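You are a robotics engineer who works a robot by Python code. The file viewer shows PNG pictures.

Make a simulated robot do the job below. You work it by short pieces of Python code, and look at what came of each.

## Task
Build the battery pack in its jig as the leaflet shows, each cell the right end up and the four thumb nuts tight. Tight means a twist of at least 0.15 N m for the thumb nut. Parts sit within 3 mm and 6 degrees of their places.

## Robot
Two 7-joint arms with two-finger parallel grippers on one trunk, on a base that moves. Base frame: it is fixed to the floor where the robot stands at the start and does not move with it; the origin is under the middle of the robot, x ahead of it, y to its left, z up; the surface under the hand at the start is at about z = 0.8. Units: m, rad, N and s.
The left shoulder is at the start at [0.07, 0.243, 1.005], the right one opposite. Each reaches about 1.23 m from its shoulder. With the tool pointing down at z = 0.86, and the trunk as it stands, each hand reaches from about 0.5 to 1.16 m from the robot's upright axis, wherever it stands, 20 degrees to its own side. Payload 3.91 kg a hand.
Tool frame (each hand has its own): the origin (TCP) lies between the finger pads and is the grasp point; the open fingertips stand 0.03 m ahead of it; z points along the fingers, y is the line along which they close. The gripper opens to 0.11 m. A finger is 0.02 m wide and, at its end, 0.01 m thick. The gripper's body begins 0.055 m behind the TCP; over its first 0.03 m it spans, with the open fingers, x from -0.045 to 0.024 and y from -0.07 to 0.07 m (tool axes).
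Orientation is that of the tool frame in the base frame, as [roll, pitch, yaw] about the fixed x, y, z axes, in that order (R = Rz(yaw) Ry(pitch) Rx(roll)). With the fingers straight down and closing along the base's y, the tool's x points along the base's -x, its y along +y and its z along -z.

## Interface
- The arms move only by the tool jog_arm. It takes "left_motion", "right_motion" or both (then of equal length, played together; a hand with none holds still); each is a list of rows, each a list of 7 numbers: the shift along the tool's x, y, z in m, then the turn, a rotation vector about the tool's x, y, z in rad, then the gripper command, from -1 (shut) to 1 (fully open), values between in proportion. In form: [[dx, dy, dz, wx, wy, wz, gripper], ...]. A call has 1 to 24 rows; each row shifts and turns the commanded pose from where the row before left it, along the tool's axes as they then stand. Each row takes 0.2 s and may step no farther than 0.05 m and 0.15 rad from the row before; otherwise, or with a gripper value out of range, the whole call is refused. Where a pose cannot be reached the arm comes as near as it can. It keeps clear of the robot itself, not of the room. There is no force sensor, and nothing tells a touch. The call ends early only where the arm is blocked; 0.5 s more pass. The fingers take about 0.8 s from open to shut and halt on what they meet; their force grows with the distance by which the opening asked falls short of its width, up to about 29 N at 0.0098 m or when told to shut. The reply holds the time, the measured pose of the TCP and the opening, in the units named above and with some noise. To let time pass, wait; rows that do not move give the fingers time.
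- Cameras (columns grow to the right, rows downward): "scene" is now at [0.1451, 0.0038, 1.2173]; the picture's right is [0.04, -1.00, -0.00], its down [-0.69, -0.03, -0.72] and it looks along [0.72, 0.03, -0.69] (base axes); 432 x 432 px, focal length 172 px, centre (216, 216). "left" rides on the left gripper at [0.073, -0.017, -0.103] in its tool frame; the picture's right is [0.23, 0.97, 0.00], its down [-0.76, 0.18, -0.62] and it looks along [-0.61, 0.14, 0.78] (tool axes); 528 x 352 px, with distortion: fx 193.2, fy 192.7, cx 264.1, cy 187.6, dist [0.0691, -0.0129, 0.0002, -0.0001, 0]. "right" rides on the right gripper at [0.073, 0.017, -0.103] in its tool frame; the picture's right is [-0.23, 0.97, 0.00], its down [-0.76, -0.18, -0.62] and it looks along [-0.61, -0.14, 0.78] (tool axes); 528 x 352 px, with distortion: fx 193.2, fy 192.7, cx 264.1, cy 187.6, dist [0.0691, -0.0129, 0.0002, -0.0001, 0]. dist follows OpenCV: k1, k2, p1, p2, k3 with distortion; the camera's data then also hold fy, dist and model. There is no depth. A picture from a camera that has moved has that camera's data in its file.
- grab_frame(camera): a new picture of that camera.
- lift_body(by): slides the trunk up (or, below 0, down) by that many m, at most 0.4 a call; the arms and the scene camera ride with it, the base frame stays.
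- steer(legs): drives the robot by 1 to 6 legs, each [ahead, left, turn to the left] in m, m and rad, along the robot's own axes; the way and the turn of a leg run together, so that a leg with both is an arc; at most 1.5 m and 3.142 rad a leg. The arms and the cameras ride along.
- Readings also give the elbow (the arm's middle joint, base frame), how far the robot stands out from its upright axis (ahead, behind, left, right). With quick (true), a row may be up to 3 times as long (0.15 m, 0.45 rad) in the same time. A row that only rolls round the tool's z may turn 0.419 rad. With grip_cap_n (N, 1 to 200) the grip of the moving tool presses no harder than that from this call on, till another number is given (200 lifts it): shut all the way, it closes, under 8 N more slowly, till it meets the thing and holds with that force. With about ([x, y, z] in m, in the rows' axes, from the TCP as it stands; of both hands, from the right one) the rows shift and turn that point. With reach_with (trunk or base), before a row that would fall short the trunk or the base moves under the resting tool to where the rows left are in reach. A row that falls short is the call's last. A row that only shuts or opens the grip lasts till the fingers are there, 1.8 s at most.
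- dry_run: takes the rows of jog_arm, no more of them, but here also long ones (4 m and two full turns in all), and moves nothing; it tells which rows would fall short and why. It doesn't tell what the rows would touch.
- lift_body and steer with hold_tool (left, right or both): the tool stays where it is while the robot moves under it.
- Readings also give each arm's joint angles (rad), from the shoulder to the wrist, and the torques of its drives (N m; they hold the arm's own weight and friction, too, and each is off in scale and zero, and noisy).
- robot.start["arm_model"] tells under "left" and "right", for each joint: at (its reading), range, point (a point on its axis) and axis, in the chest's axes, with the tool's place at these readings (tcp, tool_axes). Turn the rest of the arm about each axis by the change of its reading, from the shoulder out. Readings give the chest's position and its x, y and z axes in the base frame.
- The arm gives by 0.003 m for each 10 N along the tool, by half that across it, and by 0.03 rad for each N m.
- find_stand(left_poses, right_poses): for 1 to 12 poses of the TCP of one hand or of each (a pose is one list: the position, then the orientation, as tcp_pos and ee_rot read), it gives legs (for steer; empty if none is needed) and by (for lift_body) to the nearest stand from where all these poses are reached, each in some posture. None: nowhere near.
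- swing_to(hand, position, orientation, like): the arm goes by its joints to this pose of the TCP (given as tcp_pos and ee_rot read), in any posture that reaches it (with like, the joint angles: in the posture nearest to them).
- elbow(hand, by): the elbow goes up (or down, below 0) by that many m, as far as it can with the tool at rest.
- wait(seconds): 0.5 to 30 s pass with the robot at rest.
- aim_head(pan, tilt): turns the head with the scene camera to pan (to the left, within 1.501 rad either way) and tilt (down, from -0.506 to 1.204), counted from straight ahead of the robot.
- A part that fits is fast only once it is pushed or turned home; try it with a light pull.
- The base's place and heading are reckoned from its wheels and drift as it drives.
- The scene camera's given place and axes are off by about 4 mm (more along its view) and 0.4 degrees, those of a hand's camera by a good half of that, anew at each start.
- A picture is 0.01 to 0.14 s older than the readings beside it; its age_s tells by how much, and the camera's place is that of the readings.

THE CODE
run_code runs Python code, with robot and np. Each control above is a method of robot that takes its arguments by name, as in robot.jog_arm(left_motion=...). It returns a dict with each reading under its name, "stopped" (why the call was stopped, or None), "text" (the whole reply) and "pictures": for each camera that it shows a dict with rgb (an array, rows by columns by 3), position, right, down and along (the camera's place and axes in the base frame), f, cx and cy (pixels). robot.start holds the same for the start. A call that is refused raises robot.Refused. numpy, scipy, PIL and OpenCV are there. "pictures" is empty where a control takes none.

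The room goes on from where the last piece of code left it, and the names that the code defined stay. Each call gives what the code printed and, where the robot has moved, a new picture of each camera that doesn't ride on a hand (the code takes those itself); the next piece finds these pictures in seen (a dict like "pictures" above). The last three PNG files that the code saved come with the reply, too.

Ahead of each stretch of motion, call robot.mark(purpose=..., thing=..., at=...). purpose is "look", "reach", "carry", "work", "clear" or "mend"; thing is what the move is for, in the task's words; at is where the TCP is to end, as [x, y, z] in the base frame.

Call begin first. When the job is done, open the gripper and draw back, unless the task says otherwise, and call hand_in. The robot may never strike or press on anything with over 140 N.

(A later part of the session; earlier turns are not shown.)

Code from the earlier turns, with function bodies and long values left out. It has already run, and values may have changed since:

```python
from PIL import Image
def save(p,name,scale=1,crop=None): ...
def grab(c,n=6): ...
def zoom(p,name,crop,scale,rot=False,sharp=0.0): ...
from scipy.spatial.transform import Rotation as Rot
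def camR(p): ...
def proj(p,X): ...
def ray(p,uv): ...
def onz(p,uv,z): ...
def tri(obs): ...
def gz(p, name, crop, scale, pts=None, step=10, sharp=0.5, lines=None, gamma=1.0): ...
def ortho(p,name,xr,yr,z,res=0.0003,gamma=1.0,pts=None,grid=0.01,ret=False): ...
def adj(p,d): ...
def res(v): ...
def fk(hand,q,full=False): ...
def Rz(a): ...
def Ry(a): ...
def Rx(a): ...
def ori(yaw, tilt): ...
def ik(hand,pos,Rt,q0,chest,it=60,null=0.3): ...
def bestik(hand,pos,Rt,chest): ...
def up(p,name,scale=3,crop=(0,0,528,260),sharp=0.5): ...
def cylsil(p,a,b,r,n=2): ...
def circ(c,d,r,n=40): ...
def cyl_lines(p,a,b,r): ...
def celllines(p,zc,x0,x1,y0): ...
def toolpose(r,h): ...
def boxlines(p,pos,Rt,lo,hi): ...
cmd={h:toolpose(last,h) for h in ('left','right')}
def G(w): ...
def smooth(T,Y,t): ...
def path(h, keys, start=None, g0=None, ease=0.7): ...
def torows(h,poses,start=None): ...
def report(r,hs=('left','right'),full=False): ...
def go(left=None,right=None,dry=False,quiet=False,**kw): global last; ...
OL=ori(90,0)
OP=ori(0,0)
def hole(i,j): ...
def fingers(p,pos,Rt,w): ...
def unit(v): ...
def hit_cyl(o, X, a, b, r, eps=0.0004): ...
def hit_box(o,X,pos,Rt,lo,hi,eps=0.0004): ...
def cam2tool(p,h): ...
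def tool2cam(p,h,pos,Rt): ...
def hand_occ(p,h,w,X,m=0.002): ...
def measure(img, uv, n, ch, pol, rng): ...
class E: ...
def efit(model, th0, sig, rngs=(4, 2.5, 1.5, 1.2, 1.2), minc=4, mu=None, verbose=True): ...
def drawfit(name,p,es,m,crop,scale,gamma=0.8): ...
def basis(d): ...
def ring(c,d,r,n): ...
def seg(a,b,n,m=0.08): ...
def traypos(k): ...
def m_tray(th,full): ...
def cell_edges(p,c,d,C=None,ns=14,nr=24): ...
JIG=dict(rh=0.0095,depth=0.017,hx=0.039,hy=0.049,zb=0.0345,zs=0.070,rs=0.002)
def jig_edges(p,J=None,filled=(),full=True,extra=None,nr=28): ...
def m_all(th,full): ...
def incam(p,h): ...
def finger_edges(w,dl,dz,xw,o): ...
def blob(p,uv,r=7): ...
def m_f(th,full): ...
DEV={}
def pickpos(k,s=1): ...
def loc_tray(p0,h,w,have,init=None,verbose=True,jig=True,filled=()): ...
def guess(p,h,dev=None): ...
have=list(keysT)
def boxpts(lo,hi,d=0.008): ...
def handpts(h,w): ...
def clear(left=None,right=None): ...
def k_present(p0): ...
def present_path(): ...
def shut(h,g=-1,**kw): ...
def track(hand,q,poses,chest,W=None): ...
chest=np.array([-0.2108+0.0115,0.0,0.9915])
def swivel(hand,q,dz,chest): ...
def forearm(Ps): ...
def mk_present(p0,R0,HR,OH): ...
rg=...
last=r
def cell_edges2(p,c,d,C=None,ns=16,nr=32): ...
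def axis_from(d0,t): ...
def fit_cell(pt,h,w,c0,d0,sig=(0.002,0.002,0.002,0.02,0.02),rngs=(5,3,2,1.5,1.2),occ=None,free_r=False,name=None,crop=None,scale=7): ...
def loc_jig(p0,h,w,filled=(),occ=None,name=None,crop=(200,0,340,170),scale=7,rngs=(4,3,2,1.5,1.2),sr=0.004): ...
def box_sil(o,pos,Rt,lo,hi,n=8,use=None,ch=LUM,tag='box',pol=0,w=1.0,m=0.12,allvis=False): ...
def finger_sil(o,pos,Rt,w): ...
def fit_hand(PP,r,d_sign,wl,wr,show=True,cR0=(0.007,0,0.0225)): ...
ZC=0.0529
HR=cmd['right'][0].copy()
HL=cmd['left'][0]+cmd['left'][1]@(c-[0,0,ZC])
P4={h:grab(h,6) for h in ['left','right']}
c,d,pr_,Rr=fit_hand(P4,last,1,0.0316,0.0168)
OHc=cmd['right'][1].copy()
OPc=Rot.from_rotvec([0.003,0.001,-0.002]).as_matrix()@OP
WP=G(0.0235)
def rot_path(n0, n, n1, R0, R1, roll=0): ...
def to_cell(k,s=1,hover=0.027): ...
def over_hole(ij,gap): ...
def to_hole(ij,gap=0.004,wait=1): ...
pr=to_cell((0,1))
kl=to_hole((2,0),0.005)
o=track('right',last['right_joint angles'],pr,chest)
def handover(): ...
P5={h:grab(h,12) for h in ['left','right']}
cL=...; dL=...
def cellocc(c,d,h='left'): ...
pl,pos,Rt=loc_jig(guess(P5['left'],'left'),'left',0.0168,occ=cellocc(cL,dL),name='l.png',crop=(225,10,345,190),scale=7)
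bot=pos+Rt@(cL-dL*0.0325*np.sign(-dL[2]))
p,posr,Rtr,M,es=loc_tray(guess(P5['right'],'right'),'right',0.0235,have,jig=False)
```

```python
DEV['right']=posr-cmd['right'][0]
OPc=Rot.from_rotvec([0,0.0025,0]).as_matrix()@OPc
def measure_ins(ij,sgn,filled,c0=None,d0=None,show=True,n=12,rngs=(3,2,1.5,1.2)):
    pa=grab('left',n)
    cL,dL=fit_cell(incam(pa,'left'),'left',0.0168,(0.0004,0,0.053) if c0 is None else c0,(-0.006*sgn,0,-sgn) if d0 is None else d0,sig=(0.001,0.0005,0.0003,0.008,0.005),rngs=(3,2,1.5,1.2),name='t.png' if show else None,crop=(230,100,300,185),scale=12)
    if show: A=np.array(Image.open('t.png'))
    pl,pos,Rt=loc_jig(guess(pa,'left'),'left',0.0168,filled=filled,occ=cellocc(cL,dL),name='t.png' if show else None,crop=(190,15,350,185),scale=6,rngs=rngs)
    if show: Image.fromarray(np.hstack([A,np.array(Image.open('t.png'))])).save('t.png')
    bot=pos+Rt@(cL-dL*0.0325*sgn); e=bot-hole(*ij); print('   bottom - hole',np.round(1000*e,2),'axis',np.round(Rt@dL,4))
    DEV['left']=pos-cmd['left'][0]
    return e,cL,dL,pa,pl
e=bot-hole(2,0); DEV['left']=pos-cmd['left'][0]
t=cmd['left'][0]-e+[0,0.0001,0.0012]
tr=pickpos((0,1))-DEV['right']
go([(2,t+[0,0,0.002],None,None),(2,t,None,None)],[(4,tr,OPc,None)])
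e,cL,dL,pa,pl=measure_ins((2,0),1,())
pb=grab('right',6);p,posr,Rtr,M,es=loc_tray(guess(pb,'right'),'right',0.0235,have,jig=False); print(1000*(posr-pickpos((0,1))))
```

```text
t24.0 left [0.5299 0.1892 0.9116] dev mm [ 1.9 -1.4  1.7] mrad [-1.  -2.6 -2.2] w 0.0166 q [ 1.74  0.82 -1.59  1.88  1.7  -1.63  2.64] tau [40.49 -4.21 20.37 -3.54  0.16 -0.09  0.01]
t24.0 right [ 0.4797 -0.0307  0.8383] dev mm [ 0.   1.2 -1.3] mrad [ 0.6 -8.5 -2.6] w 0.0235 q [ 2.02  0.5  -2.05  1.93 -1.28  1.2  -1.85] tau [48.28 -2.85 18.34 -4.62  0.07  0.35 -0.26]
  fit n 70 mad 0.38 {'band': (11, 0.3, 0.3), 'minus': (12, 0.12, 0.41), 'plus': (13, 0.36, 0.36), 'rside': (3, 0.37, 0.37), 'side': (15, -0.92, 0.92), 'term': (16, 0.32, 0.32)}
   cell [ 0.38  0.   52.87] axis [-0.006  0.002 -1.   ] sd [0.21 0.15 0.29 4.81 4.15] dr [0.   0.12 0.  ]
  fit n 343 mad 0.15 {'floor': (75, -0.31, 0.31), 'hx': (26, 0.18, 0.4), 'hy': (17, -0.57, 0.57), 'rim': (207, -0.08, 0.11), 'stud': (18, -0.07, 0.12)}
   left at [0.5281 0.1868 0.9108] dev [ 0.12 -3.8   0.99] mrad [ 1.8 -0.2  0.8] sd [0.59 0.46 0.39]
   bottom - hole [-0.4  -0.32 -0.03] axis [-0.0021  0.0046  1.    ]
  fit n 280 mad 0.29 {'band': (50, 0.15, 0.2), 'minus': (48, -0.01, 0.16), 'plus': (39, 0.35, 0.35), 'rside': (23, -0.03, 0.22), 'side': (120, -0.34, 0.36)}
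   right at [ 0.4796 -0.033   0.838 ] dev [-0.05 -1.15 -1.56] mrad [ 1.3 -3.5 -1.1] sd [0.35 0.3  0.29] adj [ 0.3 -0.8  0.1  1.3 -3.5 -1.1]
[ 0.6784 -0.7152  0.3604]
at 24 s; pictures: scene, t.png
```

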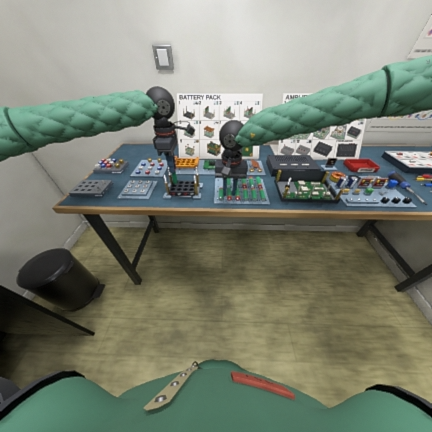

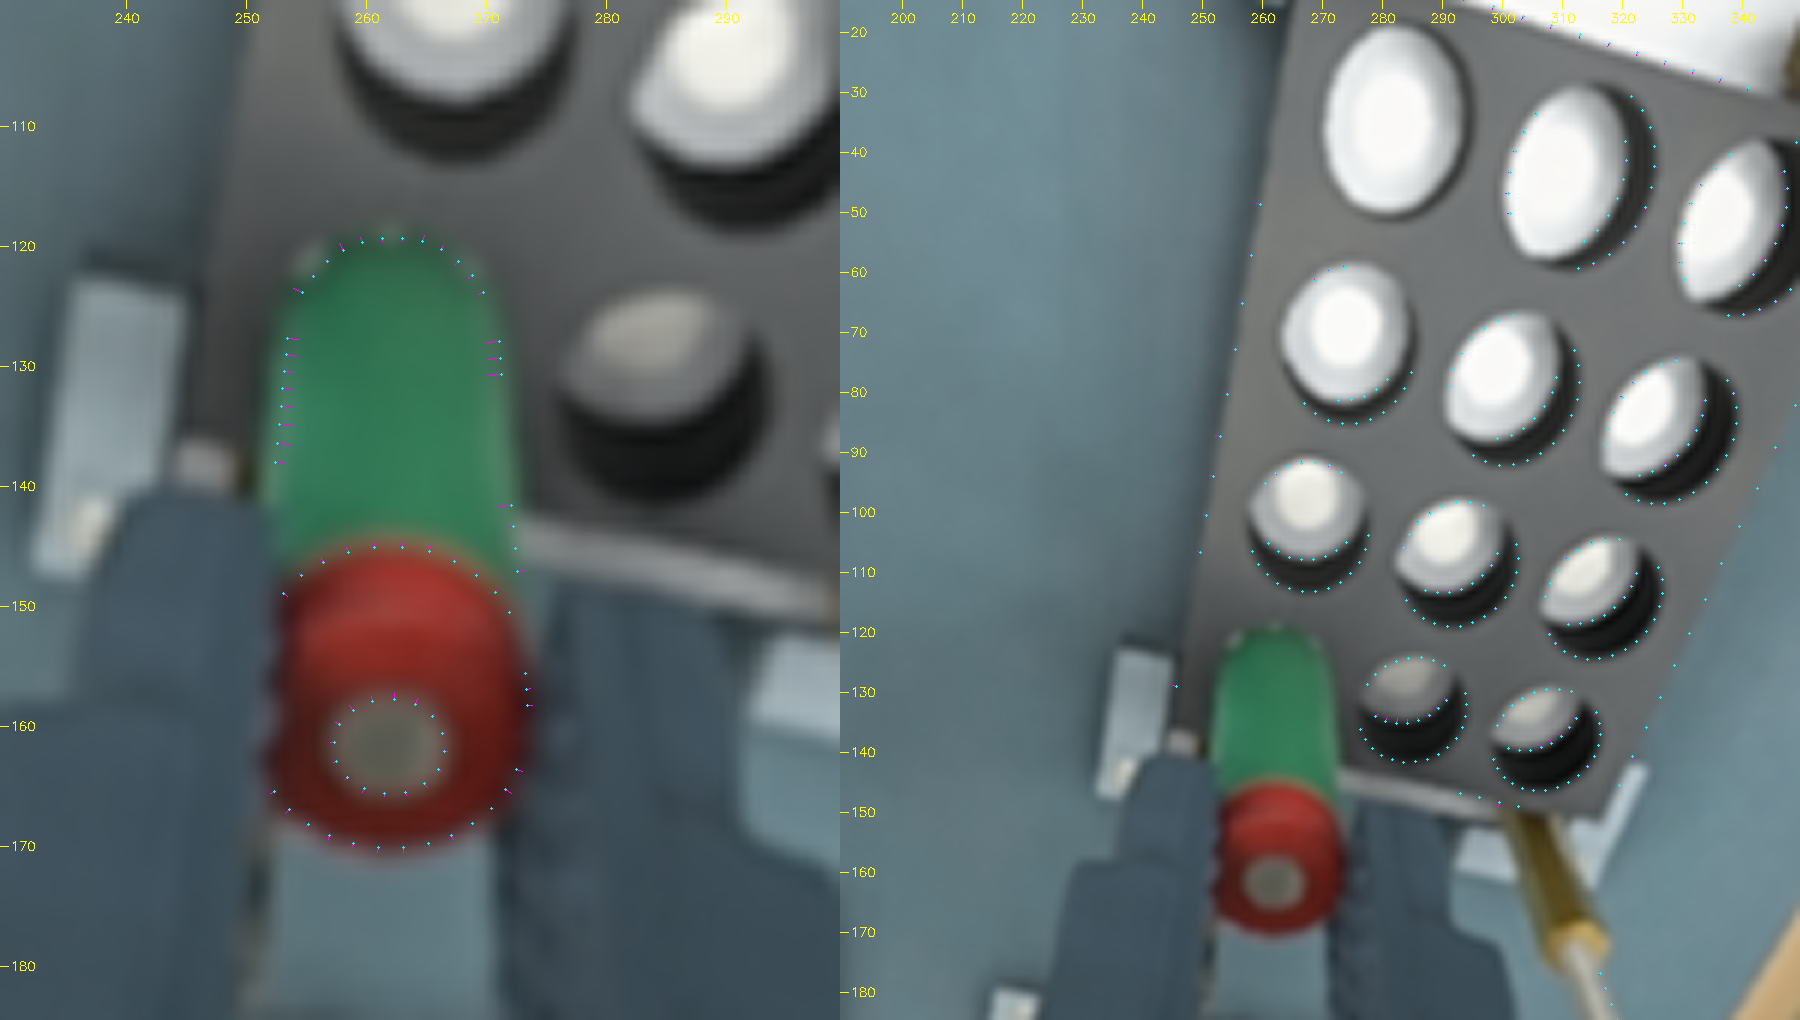

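```python
robot.mark(purpose='carry',thing='cell',at=list(map(float,over_hole((2,0),-0.015))))
t=cmd['left'][0]+[0.0003,0.0003,-0.005]
go([(1,t+[0,0,0.0048],None,None),(3,t,None,None)])
e,cL,dL,pa,pl=measure_ins((2,0),1,())
```

```text
t25.1 left [0.5294 0.19   0.9068] dev mm [ 1.1 -0.9  1.9] mrad [-1.  -2.6 -2.2] w 0.0166 q [ 1.74  0.82 -1.59  1.88  1.7  -1.62  2.64] tau [39.7  -3.53 20.3  -3.97  0.11 -0.19  0.03]
  fit n 68 mad 0.33 {'band': (11, 0.35, 0.35), 'minus': (12, -0.1, 0.25), 'plus': (13, 0.24, 0.24), 'rside': (3, 0.39, 0.39), 'side': (13, -0.63, 0.66), 'term': (16, 0.33, 0.33)}
   cell [ 0.14  0.15 52.9 ] axis [-0.    -0.002 -1.   ] sd [0.2  0.15 0.29 4.63 4.08] dr [0.   0.11 0.  ]
  fit n 353 mad 0.19 {'floor': (78, -0.34, 0.34), 'hx': (27, 0.19, 0.41), 'hy': (18, -0.57, 0.57), 'rim': (212, -0.08, 0.12), 'stud': (18, -0.08, 0.1)}
   left at [0.5284 0.1875 0.9061] dev [ 0.09 -3.46  1.2 ] mrad [-0.1 -0.4  0.5] sd [0.56 0.44 0.38]
   bottom - hole [-0.37  0.6  -4.85] axis [0.0011 0.0004 1.    ]
at 25 s; pictures: scene, t.png
```

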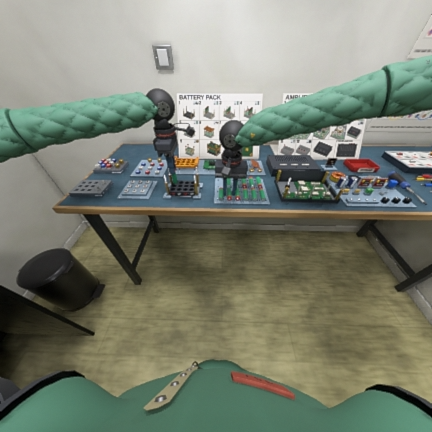

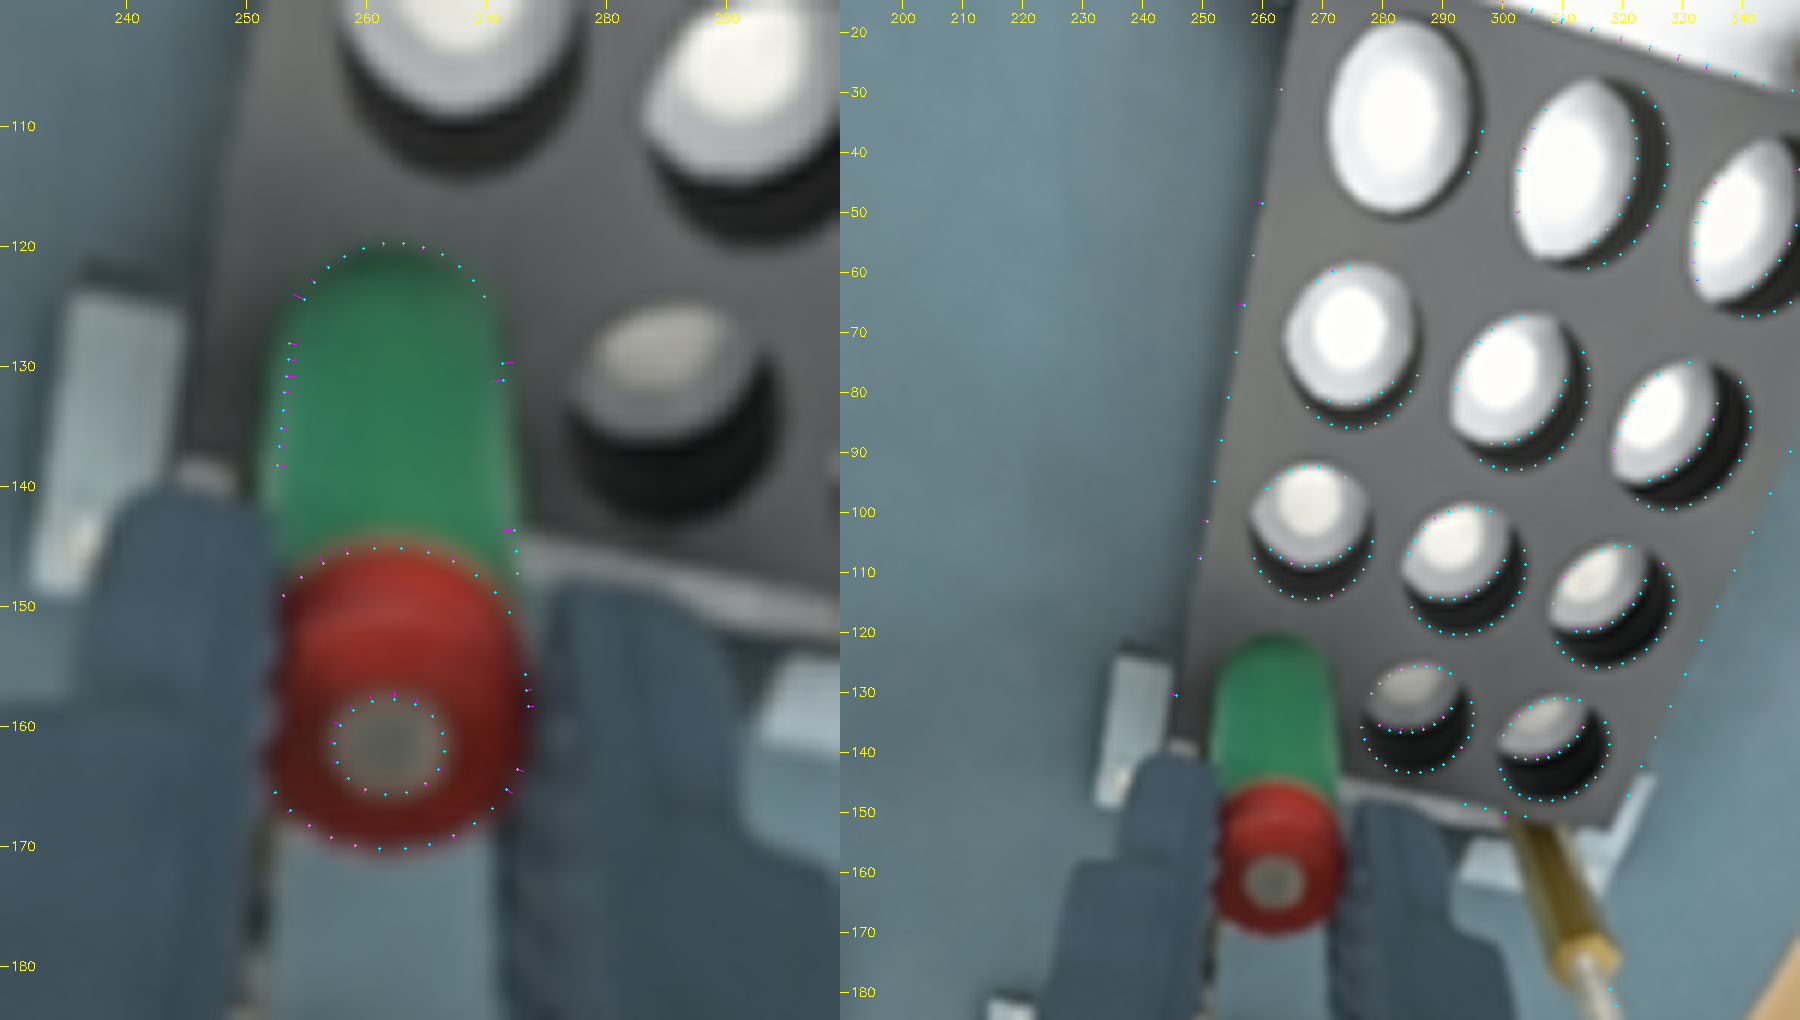

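```python
t=cmd['left'][0]+[0.0002,-0.0003,-0.0105]
go([(3,t,None,None)])
WR=G(0.026)
r=go([(cmd['left'][0],cmd['left'][1],WR)],[(cmd['right'][0],cmd['right'][1],-1)])
filled=[(2,0)]; have.remove((0,1))
pa=grab('left',10)
pl,pos,Rt=loc_jig(guess(pa,'left'),'left',0.026,filled=filled)
top=hole(2,0)+[0,0,-JIG['depth']+0.0325]
c,d=fit_cell(pl,'left',0.026,top,(0,0,1),sig=(0.0003,0.0003,0.003,0.005,0.005),name='t.png',crop=(230,100,300,185),scale=10); print(1000*(c-top))
def from_cell(s=1):
    p0,R0=cmd['right'];e=0 if s>0 else 9
    a=path('right',[(2,p0+[0,0,0.03],None,-1),(6,[0.5*(p0[0]+HR[0]),p0[1]+0.15*(HR[1]-p0[1]),HR[2]-0.012],None,None),(10+e,HR+[0,-0.03,0],None,None),(3,HR,None,None)])
    if s>0: Rs=rot_path(2,17,2,R0,OHc)
    else:
        Rs=rot_path(2,17+e,2,R0@Rz(180),OHc); Rs=[Rk@Rz(180*(1-f)) for Rk,f in zip(Rs,np.clip((np.arange(len(Rs))-1)/(17+e),0,1))]
    return [(x[0],Rk,-1) for x,Rk in zip(a,Rs)]
def to_wait(e=0):
    p0=cmd['left'][0]
    return [(4,p0+[0,0,0.045],None,None),(6+e,[0.5*(p0[0]+HL[0]),max(p0[1],HL[1]+0.02),HL[2]-0.01],None,G(0.032)),(7,HL,None,None)]
clear(to_wait(),from_cell())
```

```text
t26.1 left [0.5292 0.19   0.8963] dev mm [ 0.7 -0.6  1.9] mrad [-6.   1.6 -3.2] w 0.0166 q [ 1.72  0.82 -1.59  1.88  1.69 -1.61  2.64] tau [39.44 -3.78 18.6  -3.16 -0.46 -0.16  0.15]
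t27.0 left [0.5291 0.1904 0.8958] dev mm [ 0.6 -0.2  1.4] mrad [-4.   1.6 -3.2] w 0.0256 q [ 1.72  0.82 -1.59  1.88  1.69 -1.62  2.64] tau [41.04 -3.99 20.16 -3.57  0.19 -0.18  0.07]
t27.0 right [ 0.4799 -0.0302  0.8384] dev mm [ 0.2  1.7 -1.2] mrad [3.6 1.5 1.4] w 0.0171 q [ 2.02  0.5  -2.05  1.93 -1.28  1.2  -1.86] tau [47.71 -2.04 17.21 -4.86  0.    1.04 -0.3 ]
  fit n 350 mad 0.18 {'floor': (80, -0.52, 0.52), 'hx': (16, 0.23, 0.23), 'hy': (18, -0.6, 0.6), 'rim': (213, -0.1, 0.13), 'stud': (23, 0.16, 0.17)}
   left at [0.5289 0.1881 0.8949] dev [ 0.36 -2.49  0.56] mrad [0.  0.2 0.9] sd [0.51 0.4  0.35]
  fit n 63 mad 0.41 {'band': (11, 0.22, 0.22), 'plus': (15, 0.22, 0.22), 'rside': (6, -0.0, 0.15), 'side': (15, -1.0, 1.0), 'term': (16, 0.3, 0.3)}
   cell [528.66 186.5  839.37] axis [ 0.001 -0.002  1.   ] sd [0.16 0.27 0.57 4.65 4.63] dr [0.   0.08 0.  ]
[ 0.0584 -0.2001 -2.3334]
 Lbody [ 61  73  87 100 112 126 140 153 163 171 173 175 176 178 180 180 181 181 181 181 181]
 Lfing [  1   7   7  16  28  41  55  68  78  86  88  92  96 101 100  98  98  98  98  98  98]
 Rbody [ 56  61  73  87 101 115 127 132 125 118 111 106 101  97  95  93  87  76  63  52  46]
 Rfing [ 2 15 28 43 58 72 83 82 77 74 71 65 60 53 48 47 50 53 53 53 53]
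   L-R [61 58 62 65 67 68 69 74 82 89 83 74 65 57 51 40 29 23 20 20 20]
at 27 s; pictures: scene, t.png
```

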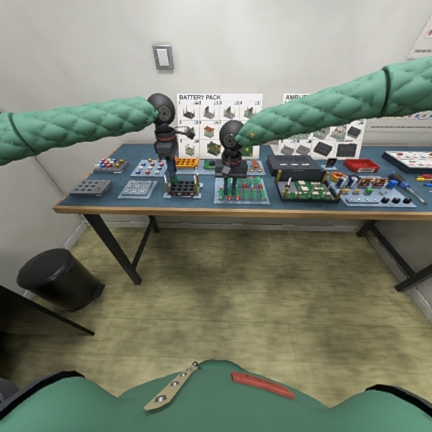

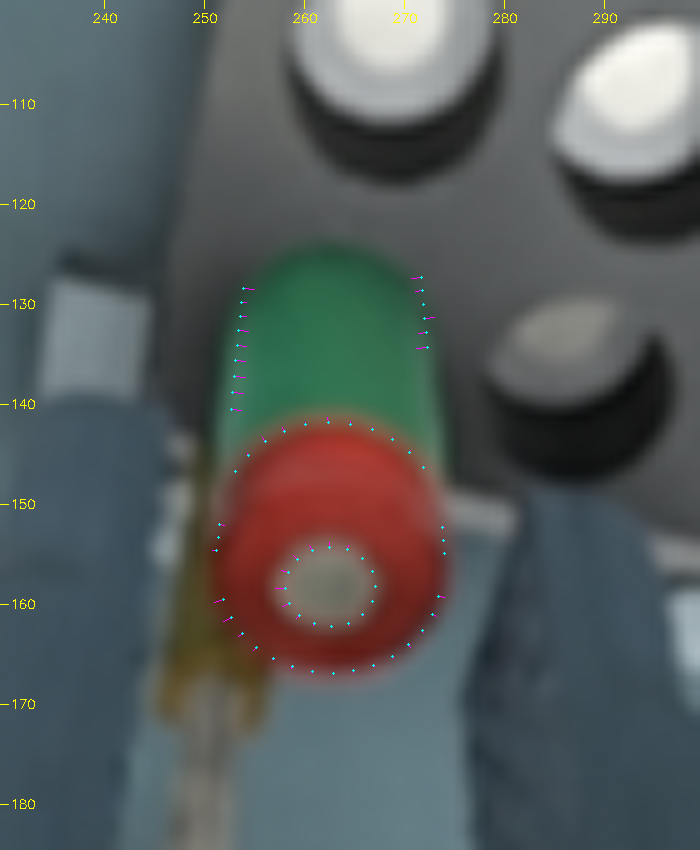

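```python
def present(sgn,s=1):
    pr=from_cell(s); o=track('right',last['right_joint angles'],pr,chest); f=min(forearm(b) for a,b in o); Q=np.array([a for a,b in o])
    print('forearm %.3f margin %.2f'%(f,np.minimum(Q-rg[:,0],rg[:,1]-Q).min())); assert f>0.095
    robot.mark(purpose='carry',thing='cell',at=list(map(float,HR)))
    go(to_wait(0 if s>0 else 9),pr); print('elbow',last['right_elbow'])
    PP={h:grab(h,6) for h in ['left','right']}
    return fit_hand(PP,last,sgn,0.0316,0.0168)+(PP,)
c,d,pr_,Rr,PP=present(1)
```

```text
forearm 0.110 margin 0.52
t31.6 left [0.5043 0.1307 1.024 ] dev mm [ 0.7 -1.3  3.6] mrad [-6.   1.6 -3.2] w 0.0317 q [ 1.86  0.72 -1.52  1.86  1.84 -1.72  2.74] tau [40.66 -5.15 18.67 -5.81  0.03 -0.05 -0.06]
t31.6 right [0.5046 0.1079 0.9642] dev mm [0.  0.6 0.9] mrad [ 4.8 -3.   1. ] w 0.0171 q [ 1.47  0.65 -1.51  1.9  -0.14  0.33 -1.52] tau [49.24 -0.34 21.72  1.1   0.4   0.44 -0.36]
elbow [0.3003, -0.5458, 0.9593]
  fit n 191 mad 0.29 {'band': (25, 0.08, 0.14), 'fing': (56, -0.03, 0.21), 'minus': (18, 0.14, 0.19), 'plus': (29, 0.46, 0.46), 'rside': (12, 0.16, 0.2), 'side': (23, 0.03, 0.21), 'term': (28, 0.51, 0.55)}
   cell in left [-0.93  0.13 52.3 ] [ 0.002  0.01  -1.   ] in right [ 7.11 -0.12 24.52] adj [ 1.1  0.2 -0.5 -2.2  2.2 -0.4]
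at 32 s; pictures: scene, t.png, h.png
```

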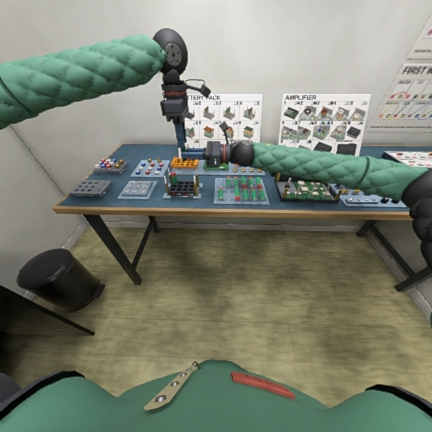

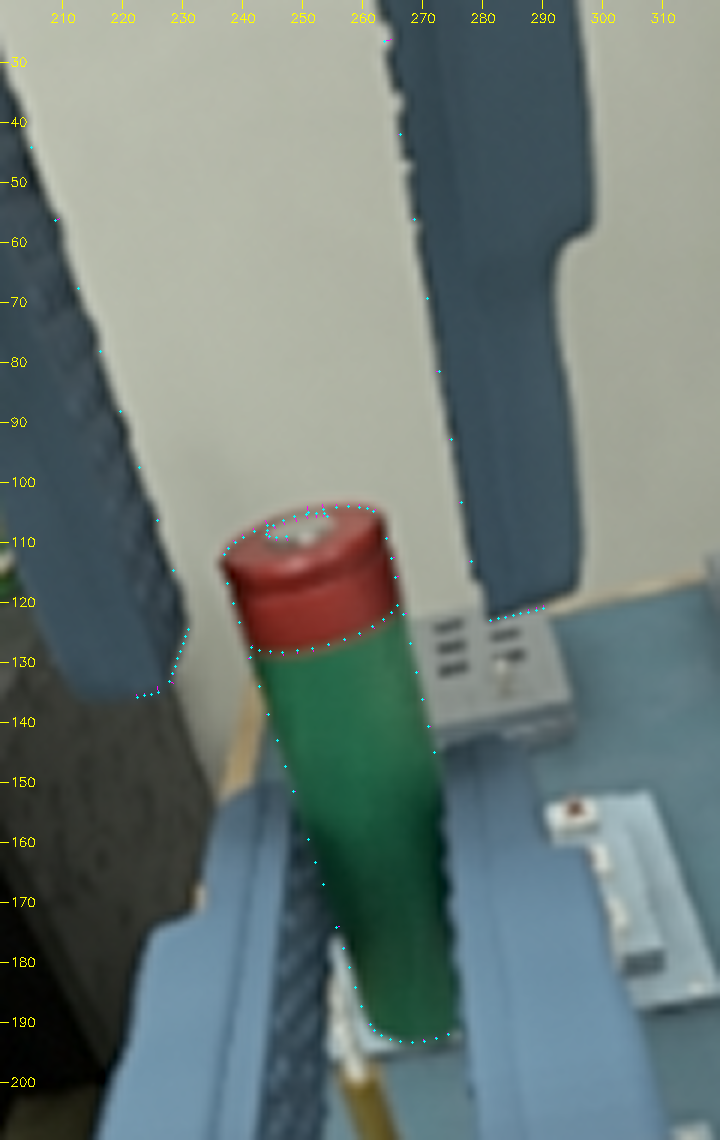

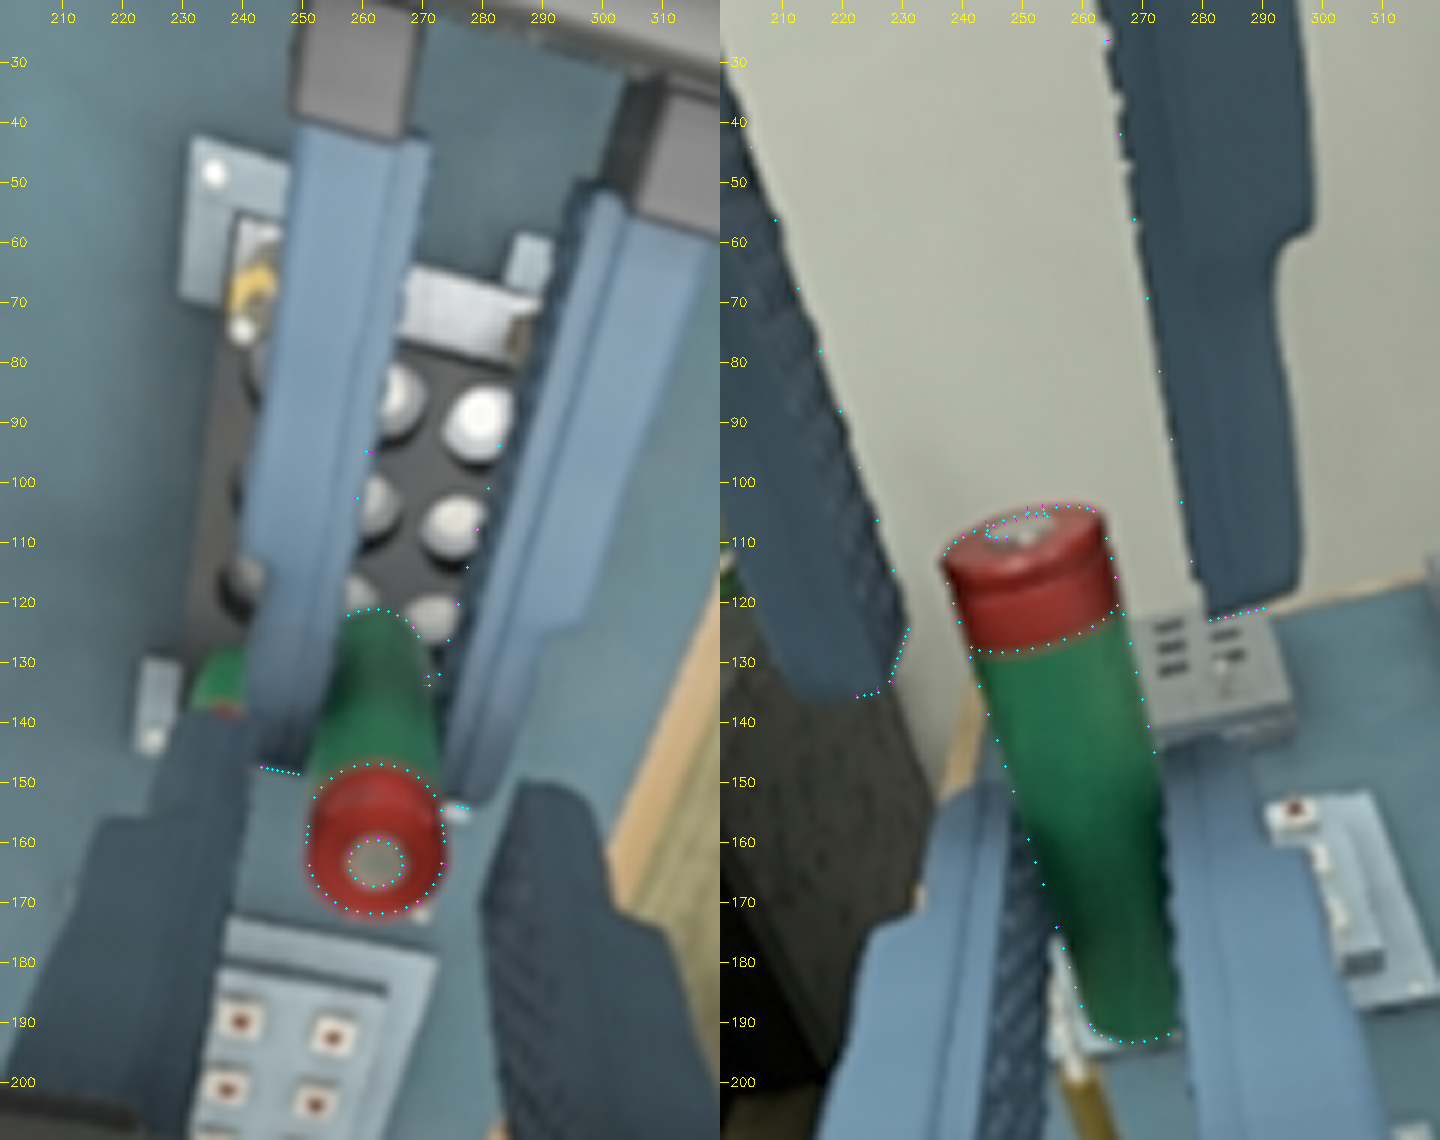

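```python
JIG['depth']=0.0175
WP=G(0.0228)
DEV['left']=np.array([0.0002,-0.0035,0.0012]); DEV['right']=np.array([-0.0001,-0.0011,-0.0013])
def to_cell(k,s=1):
    p1=pickpos(k,s)-DEV['right'];p0,R0=cmd['right'];e=0 if s>0 else 9
    a=path('right',[(3,p0+[0,-0.04,0],None,None),(9+e,[0.5*(p1[0]+p0[0]),p1[1]+0.12*(p0[1]-p1[1]),p0[2]-0.012],None,None),(7,p1+[0,0,0.04],None,None),(2,p1+[0,0,0.02],None,None),(3,p1,None,None)])
    Rs=rot_path(2,17+e,5,R0,OPc)
    if s<0: Rs=[Rk@Rz(180*f) for Rk,f in zip(Rs,np.clip((np.arange(len(Rs))-1)/(17+e),0,1))]
    return [(x[0],Rk,WP) for x,Rk in zip(a,Rs)]
def inhand_bottom(c,d): return c+d*0.0325*np.sign(d[2])
def to_hole(ij,cb,gap=0.002,wait=1):
    p1=hole(*ij)+[0,0,gap]-OL@cb-DEV['left'];p0=cmd['left'][0]
    return [(wait,None,None,-1),(5,[p1[0],p1[1],p0[2]-0.018],None,None),(7,p1+[0,0,0.008],None,None),(3,p1,None,None)]
def measure_ins(ij,sgn,filled,c0,d0,show=True,n=12,rngs=(3,2,1.5,1.2)):
    pa=grab('left',n)
    cL,dL=fit_cell(incam(pa,'left'),'left',0.0168,c0,d0,sig=(0.0005,0.0002,0.0003,0.004,0.004),rngs=(2,1.5,1.2),name='t.png' if show else None,crop=(230,100,300,185),scale=12)
    if show: A=np.array(Image.open('t.png'))
    pl,pos,Rt=loc_jig(guess(pa,'left'),'left',0.0168,filled=filled,occ=cellocc(cL,dL),name='t.png' if show else None,crop=(190,15,350,185),scale=6,rngs=rngs,sr=0.0025)
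    if show: Image.fromarray(np.hstack([A,np.array(Image.open('t.png'))])).save('t.png')
    bot=pos+Rt@inhand_bottom(cL,dL); e=bot-hole(*ij); print('   bottom - hole',np.round(1000*e,2),'axis',np.round(Rt@dL,4))
    DEV['left']=pos-cmd['left'][0]
    return e,cL,dL,pa,pl
def check_pick(k,s=1):
    pb=grab('right',6);p,posr,Rtr,M,es=loc_tray(guess(pb,'right'),'right',0.0228,have,jig=False); e=posr-pickpos(k,s); print('   pick error',np.round(1000*e,2)); return e,pb
def deliver(ij,sgn,c,d,nxt,wait=1,gap=0.002):
    c=np.array([c[0],0.00007,c[2]]); d=unit([d[0],0,d[2]])
    kl=to_hole(ij,inhand_bottom(c,d),gap,wait); pr=to_cell(*nxt) if nxt else None
    if nxt:
        o=track('right',last['right_joint angles'],pr,chest); f=min(forearm(b) for a,b in o); Q=np.array([a for a,b in o]); mg=np.minimum(Q-rg[:,0],rg[:,1]-Q).min()
        print('forearm %.3f margin %.2f'%(f,mg)); assert f>0.095 and mg>0.1
    handover()
    robot.mark(purpose='carry',thing='cell',at=list(map(float,kl[-1][1])))
    go(kl,pr)
    out=measure_ins(ij,sgn,filled,c,d)
    if nxt: check_pick(*nxt)
    return out
e,cL,dL,pa,pl=deliver((1,0),1,c,d,((0,2),1))
```

```text
forearm 0.109 margin 0.55
handover widths 0.0167 0.0228
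t38.2 left [0.5055 0.1888 0.9127] dev mm [ 1.  -0.4  1.6] mrad [-1.  -1.6 -3.2] w 0.0167 q [ 1.75  0.84 -1.58  1.93  1.71 -1.63  2.67] tau [39.95 -5.02 19.19 -3.66  0.14 -0.08  0.11]
t38.2 right [ 0.478  -0.0627  0.8387] dev mm [-1.   0.6 -0.3] mrad [ 5.6 -3.5  2.6] w 0.0228 q [ 2.    0.56 -2.03  1.96 -1.31  1.23 -1.88] tau [47.63 -3.63 19.   -4.31  0.09  0.38 -0.3 ]
  fit n 56 mad 0.23 {'band': (10, 0.19, 0.21), 'minus': (9, 0.43, 0.52), 'plus': (13, 0.2, 0.2), 'rside': (3, 0.04, 0.04), 'side': (5, -0.19, 0.23), 'term': (16, 0.24, 0.24)}
   cell [-1.07  0.02 52.15] axis [-0.  0. -1.] sd [0.19 0.12 0.28 3.58 3.36] dr [0.   0.09 0.  ]
  fit n 264 mad 0.11 {'floor': (60, 0.08, 0.11), 'hx': (30, 0.06, 0.15), 'hy': (12, -0.5, 0.5), 'rim': (157, -0.07, 0.1), 'stud': (5, 0.18, 0.18)}
   left at [0.5056 0.1863 0.9125] dev [ 1.15 -2.87  1.44] mrad [ 0.5 -0.3  1.3] sd [0.46 0.39 0.37]
   bottom - hole [1.03 0.76 2.39] axis [-0.0003 -0.0004  1.    ]
  fit n 252 mad 0.24 {'band': (39, -0.04, 0.16), 'minus': (45, -0.0, 0.14), 'plus': (32, 0.25, 0.25), 'rside': (19, 0.03, 0.25), 'side': (117, -0.22, 0.31)}
   right at [ 0.4782 -0.0643  0.8372] dev [-0.81 -0.98 -1.82] mrad [ 3.6 -1.1  2.5] sd [0.32 0.28 0.22] adj [-0.9 -0.4 -0.5  3.6 -1.1  2.5]
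   pick error [-0.71  0.12 -0.52]
at 38 s; pictures: scene, t.png
```

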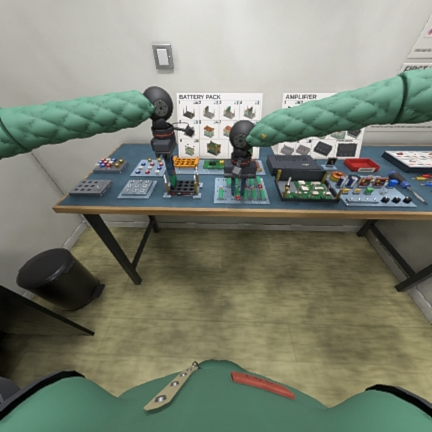

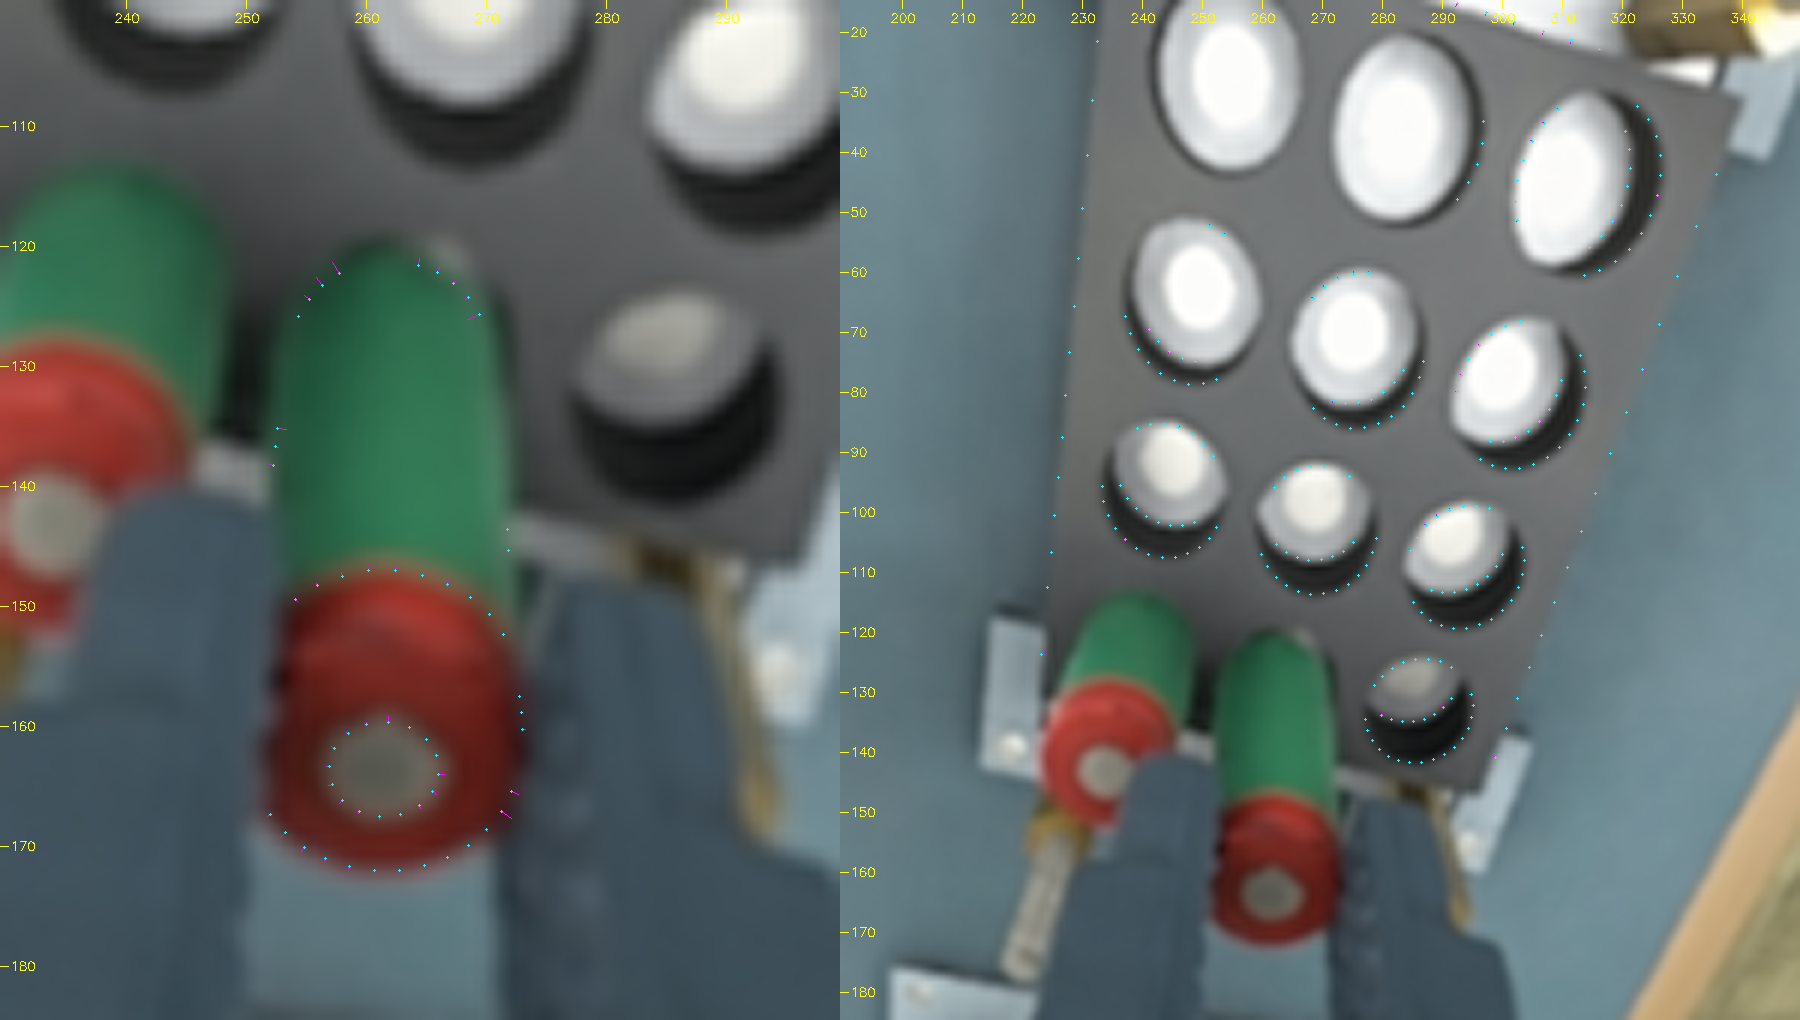

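```python
def insert(ij,sgn,e,cL,dL,ztcp=0.9046,show=True):
    p0=cmd['left'][0];tau0=last['left_joint torques'][0]
    t=p0-[e[0],e[1],0]; z1=p0[2]-max(0,e[2]-0.0012); z2=ztcp-DEV['left'][2]
    n=3 if p0[2]-z2<0.012 else 5
    go([(2,[t[0],t[1],z1],None,None),(n,[t[0],t[1],z2],None,None)])
    out=measure_ins(ij,sgn,filled,cL,dL,show=show,n=8)
    zz=cmd['left'][0][2]+DEV['left'][2]; dt=last['left_joint torques'][0]-tau0
    print('   hand z %.4f (aim %.4f), torque change %.1f'%(zz,ztcp,dt))
    return out,(zz-ztcp<0.0012 and dt>-4 and abs(out[1][2]-cL[2])<0.001)
out,ok=insert((1,0),1,e,cL,dL); print(ok)
```

```text
t39.5 left [0.5043 0.1861 0.9052] dev mm [ 0.9 -2.4  2. ] mrad [-0.  -3.6 -3.2] w 0.0167 q [ 1.74  0.84 -1.59  1.94  1.7  -1.62  2.68] tau [39.05 -5.39 19.66 -3.37  0.23  0.09  0.1 ]
  fit n 67 mad 0.31 {'band': (10, 0.24, 0.24), 'minus': (8, -0.97, 0.97), 'plus': (13, 0.15, 0.15), 'rside': (3, 0.08, 0.08), 'side': (17, -0.83, 0.83), 'term': (16, 0.2, 0.2)}
   cell [-1.15 -0.01 52.08] axis [ 0.001 -0.    -1.   ] sd [0.21 0.13 0.28 3.7  3.54] dr [0.   0.09 0.  ]
  fit n 269 mad 0.13 {'floor': (62, 0.04, 0.1), 'hx': (29, 0.14, 0.23), 'hy': (12, -0.59, 0.59), 'rim': (161, -0.08, 0.12), 'stud': (5, 0.25, 0.25)}
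   left at [0.504  0.1852 0.9045] dev [ 0.56 -3.26  1.3 ] mrad [0.5 0.  1.3] sd [0.45 0.37 0.35]
   bottom - hole [-0.6  -0.27 -5.62] axis [ 0.0002 -0.0018  1.    ]
   hand z 0.9045 (aim 0.9046), torque change -0.9
True
at 40 s; pictures: scene, t.png
```

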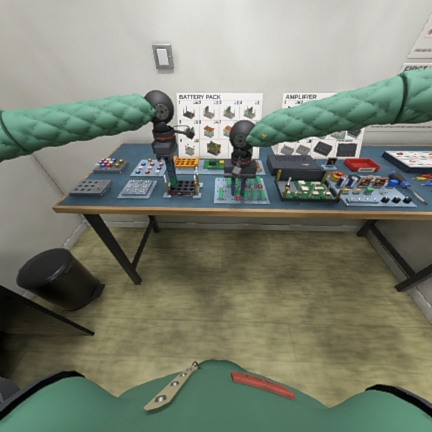

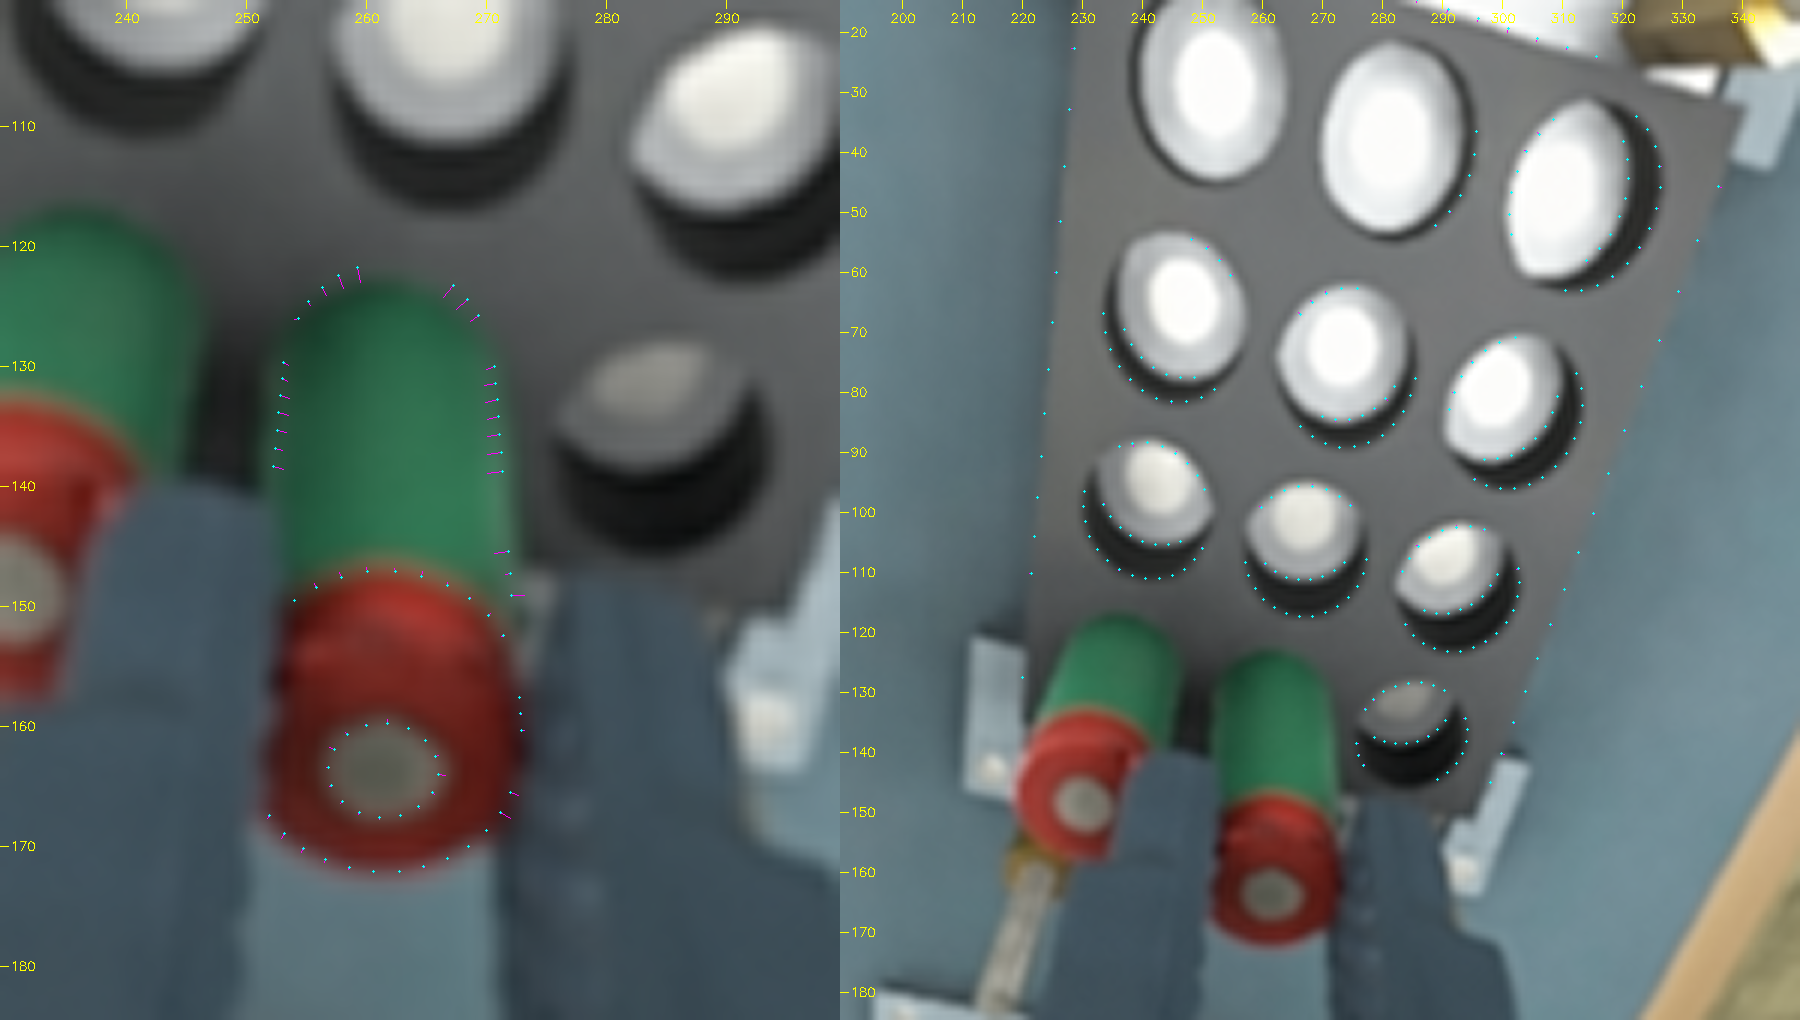

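```python
def release(ij,sgn,k=None):
    robot.mark(purpose='clear',thing='cell',at=list(map(float,cmd['left'][0])))
    r=go([(cmd['left'][0],cmd['left'][1],G(0.024))],[(cmd['right'][0],cmd['right'][1],-1)] if k else None,quiet=True)
    filled.append(ij)
    if k: have.remove(k); print('right width',r['right_grip_width']); assert 0.015<r['right_grip_width']<0.0195
    pa=grab('left',8)
    pl,pos,Rt=loc_jig(guess(pa,'left'),'left',0.024,filled=filled,sr=0.0025)
    top=hole(*ij)+[0,0,0.0142]
    c,d=fit_cell(pl,'left',0.024,top,(0,0,sgn),sig=(0.0003,0.0003,0.003,0.005,0.005),name='c.png',crop=(200,95,325,185),scale=7); print('   seat error',np.round(1000*(c-top),2))
    return c-top
s_=release((1,0),1,(0,2))
if abs(s_[2])<0.002: c,d,pr_,Rr,PP=present(1)
```

```text
right width 0.0168
  fit n 276 mad 0.12 {'floor': (62, 0.07, 0.11), 'hx': (29, 0.13, 0.2), 'hy': (16, -0.5, 0.5), 'rim': (163, -0.07, 0.1), 'stud': (6, 0.06, 0.41)}
   left at [0.504  0.1849 0.9049] dev [ 0.56 -3.53  1.7 ] mrad [ 0.2 -0.2  0.9] sd [0.45 0.37 0.34]
  fit n 61 mad 0.34 {'band': (11, 0.28, 0.29), 'plus': (13, 0.29, 0.29), 'rside': (4, 0.1, 0.1), 'side': (17, -0.72, 0.72), 'term': (16, 0.31, 0.31)}
   cell [504.63 186.51 839.36] axis [ 0.    -0.002  1.   ] sd [0.16 0.28 0.6  4.6  4.65] dr [0.   0.09 0.  ]
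   seat error [ 0.03 -0.19 -0.34]
forearm 0.109 margin 0.54
t45.1 left [0.505  0.1305 1.0223] dev mm [ 1.4 -1.5  1.9] mrad [-1.  -3.6 -1.2] w 0.032 q [ 1.86  0.72 -1.52  1.86  1.84 -1.73  2.74] tau [40.65 -6.43 18.93 -5.28  0.11  0.01  0.19]
t45.1 right [0.5034 0.1076 0.9625] dev mm [-1.2  0.3 -0.8] mrad [ 5.6 -2.1  2. ] w 0.0168 q [ 1.48  0.65 -1.52  1.9  -0.13  0.33 -1.52] tau [49.94  0.43 21.64  1.66  0.36  0.33 -0.27]
elbow [0.3003, -0.5431, 0.9643]
  fit n 197 mad 0.25 {'band': (25, 0.12, 0.15), 'fing': (62, -0.08, 0.25), 'minus': (17, 0.04, 0.1), 'plus': (26, 0.57, 0.57), 'rside': (12, 0.1, 0.1), 'side': (25, 0.19, 0.23), 'term': (30, 0.27, 0.36)}
   cell in left [ 0.95  1.9  54.22] [-0.002  0.006 -1.   ] in right [ 5.92 -0.16 23.68] adj [ 1.8 -0.2  0.3 -1.4  1.1  3.4]
at 45 s; pictures: scene, c.png, t.png, h.png
```

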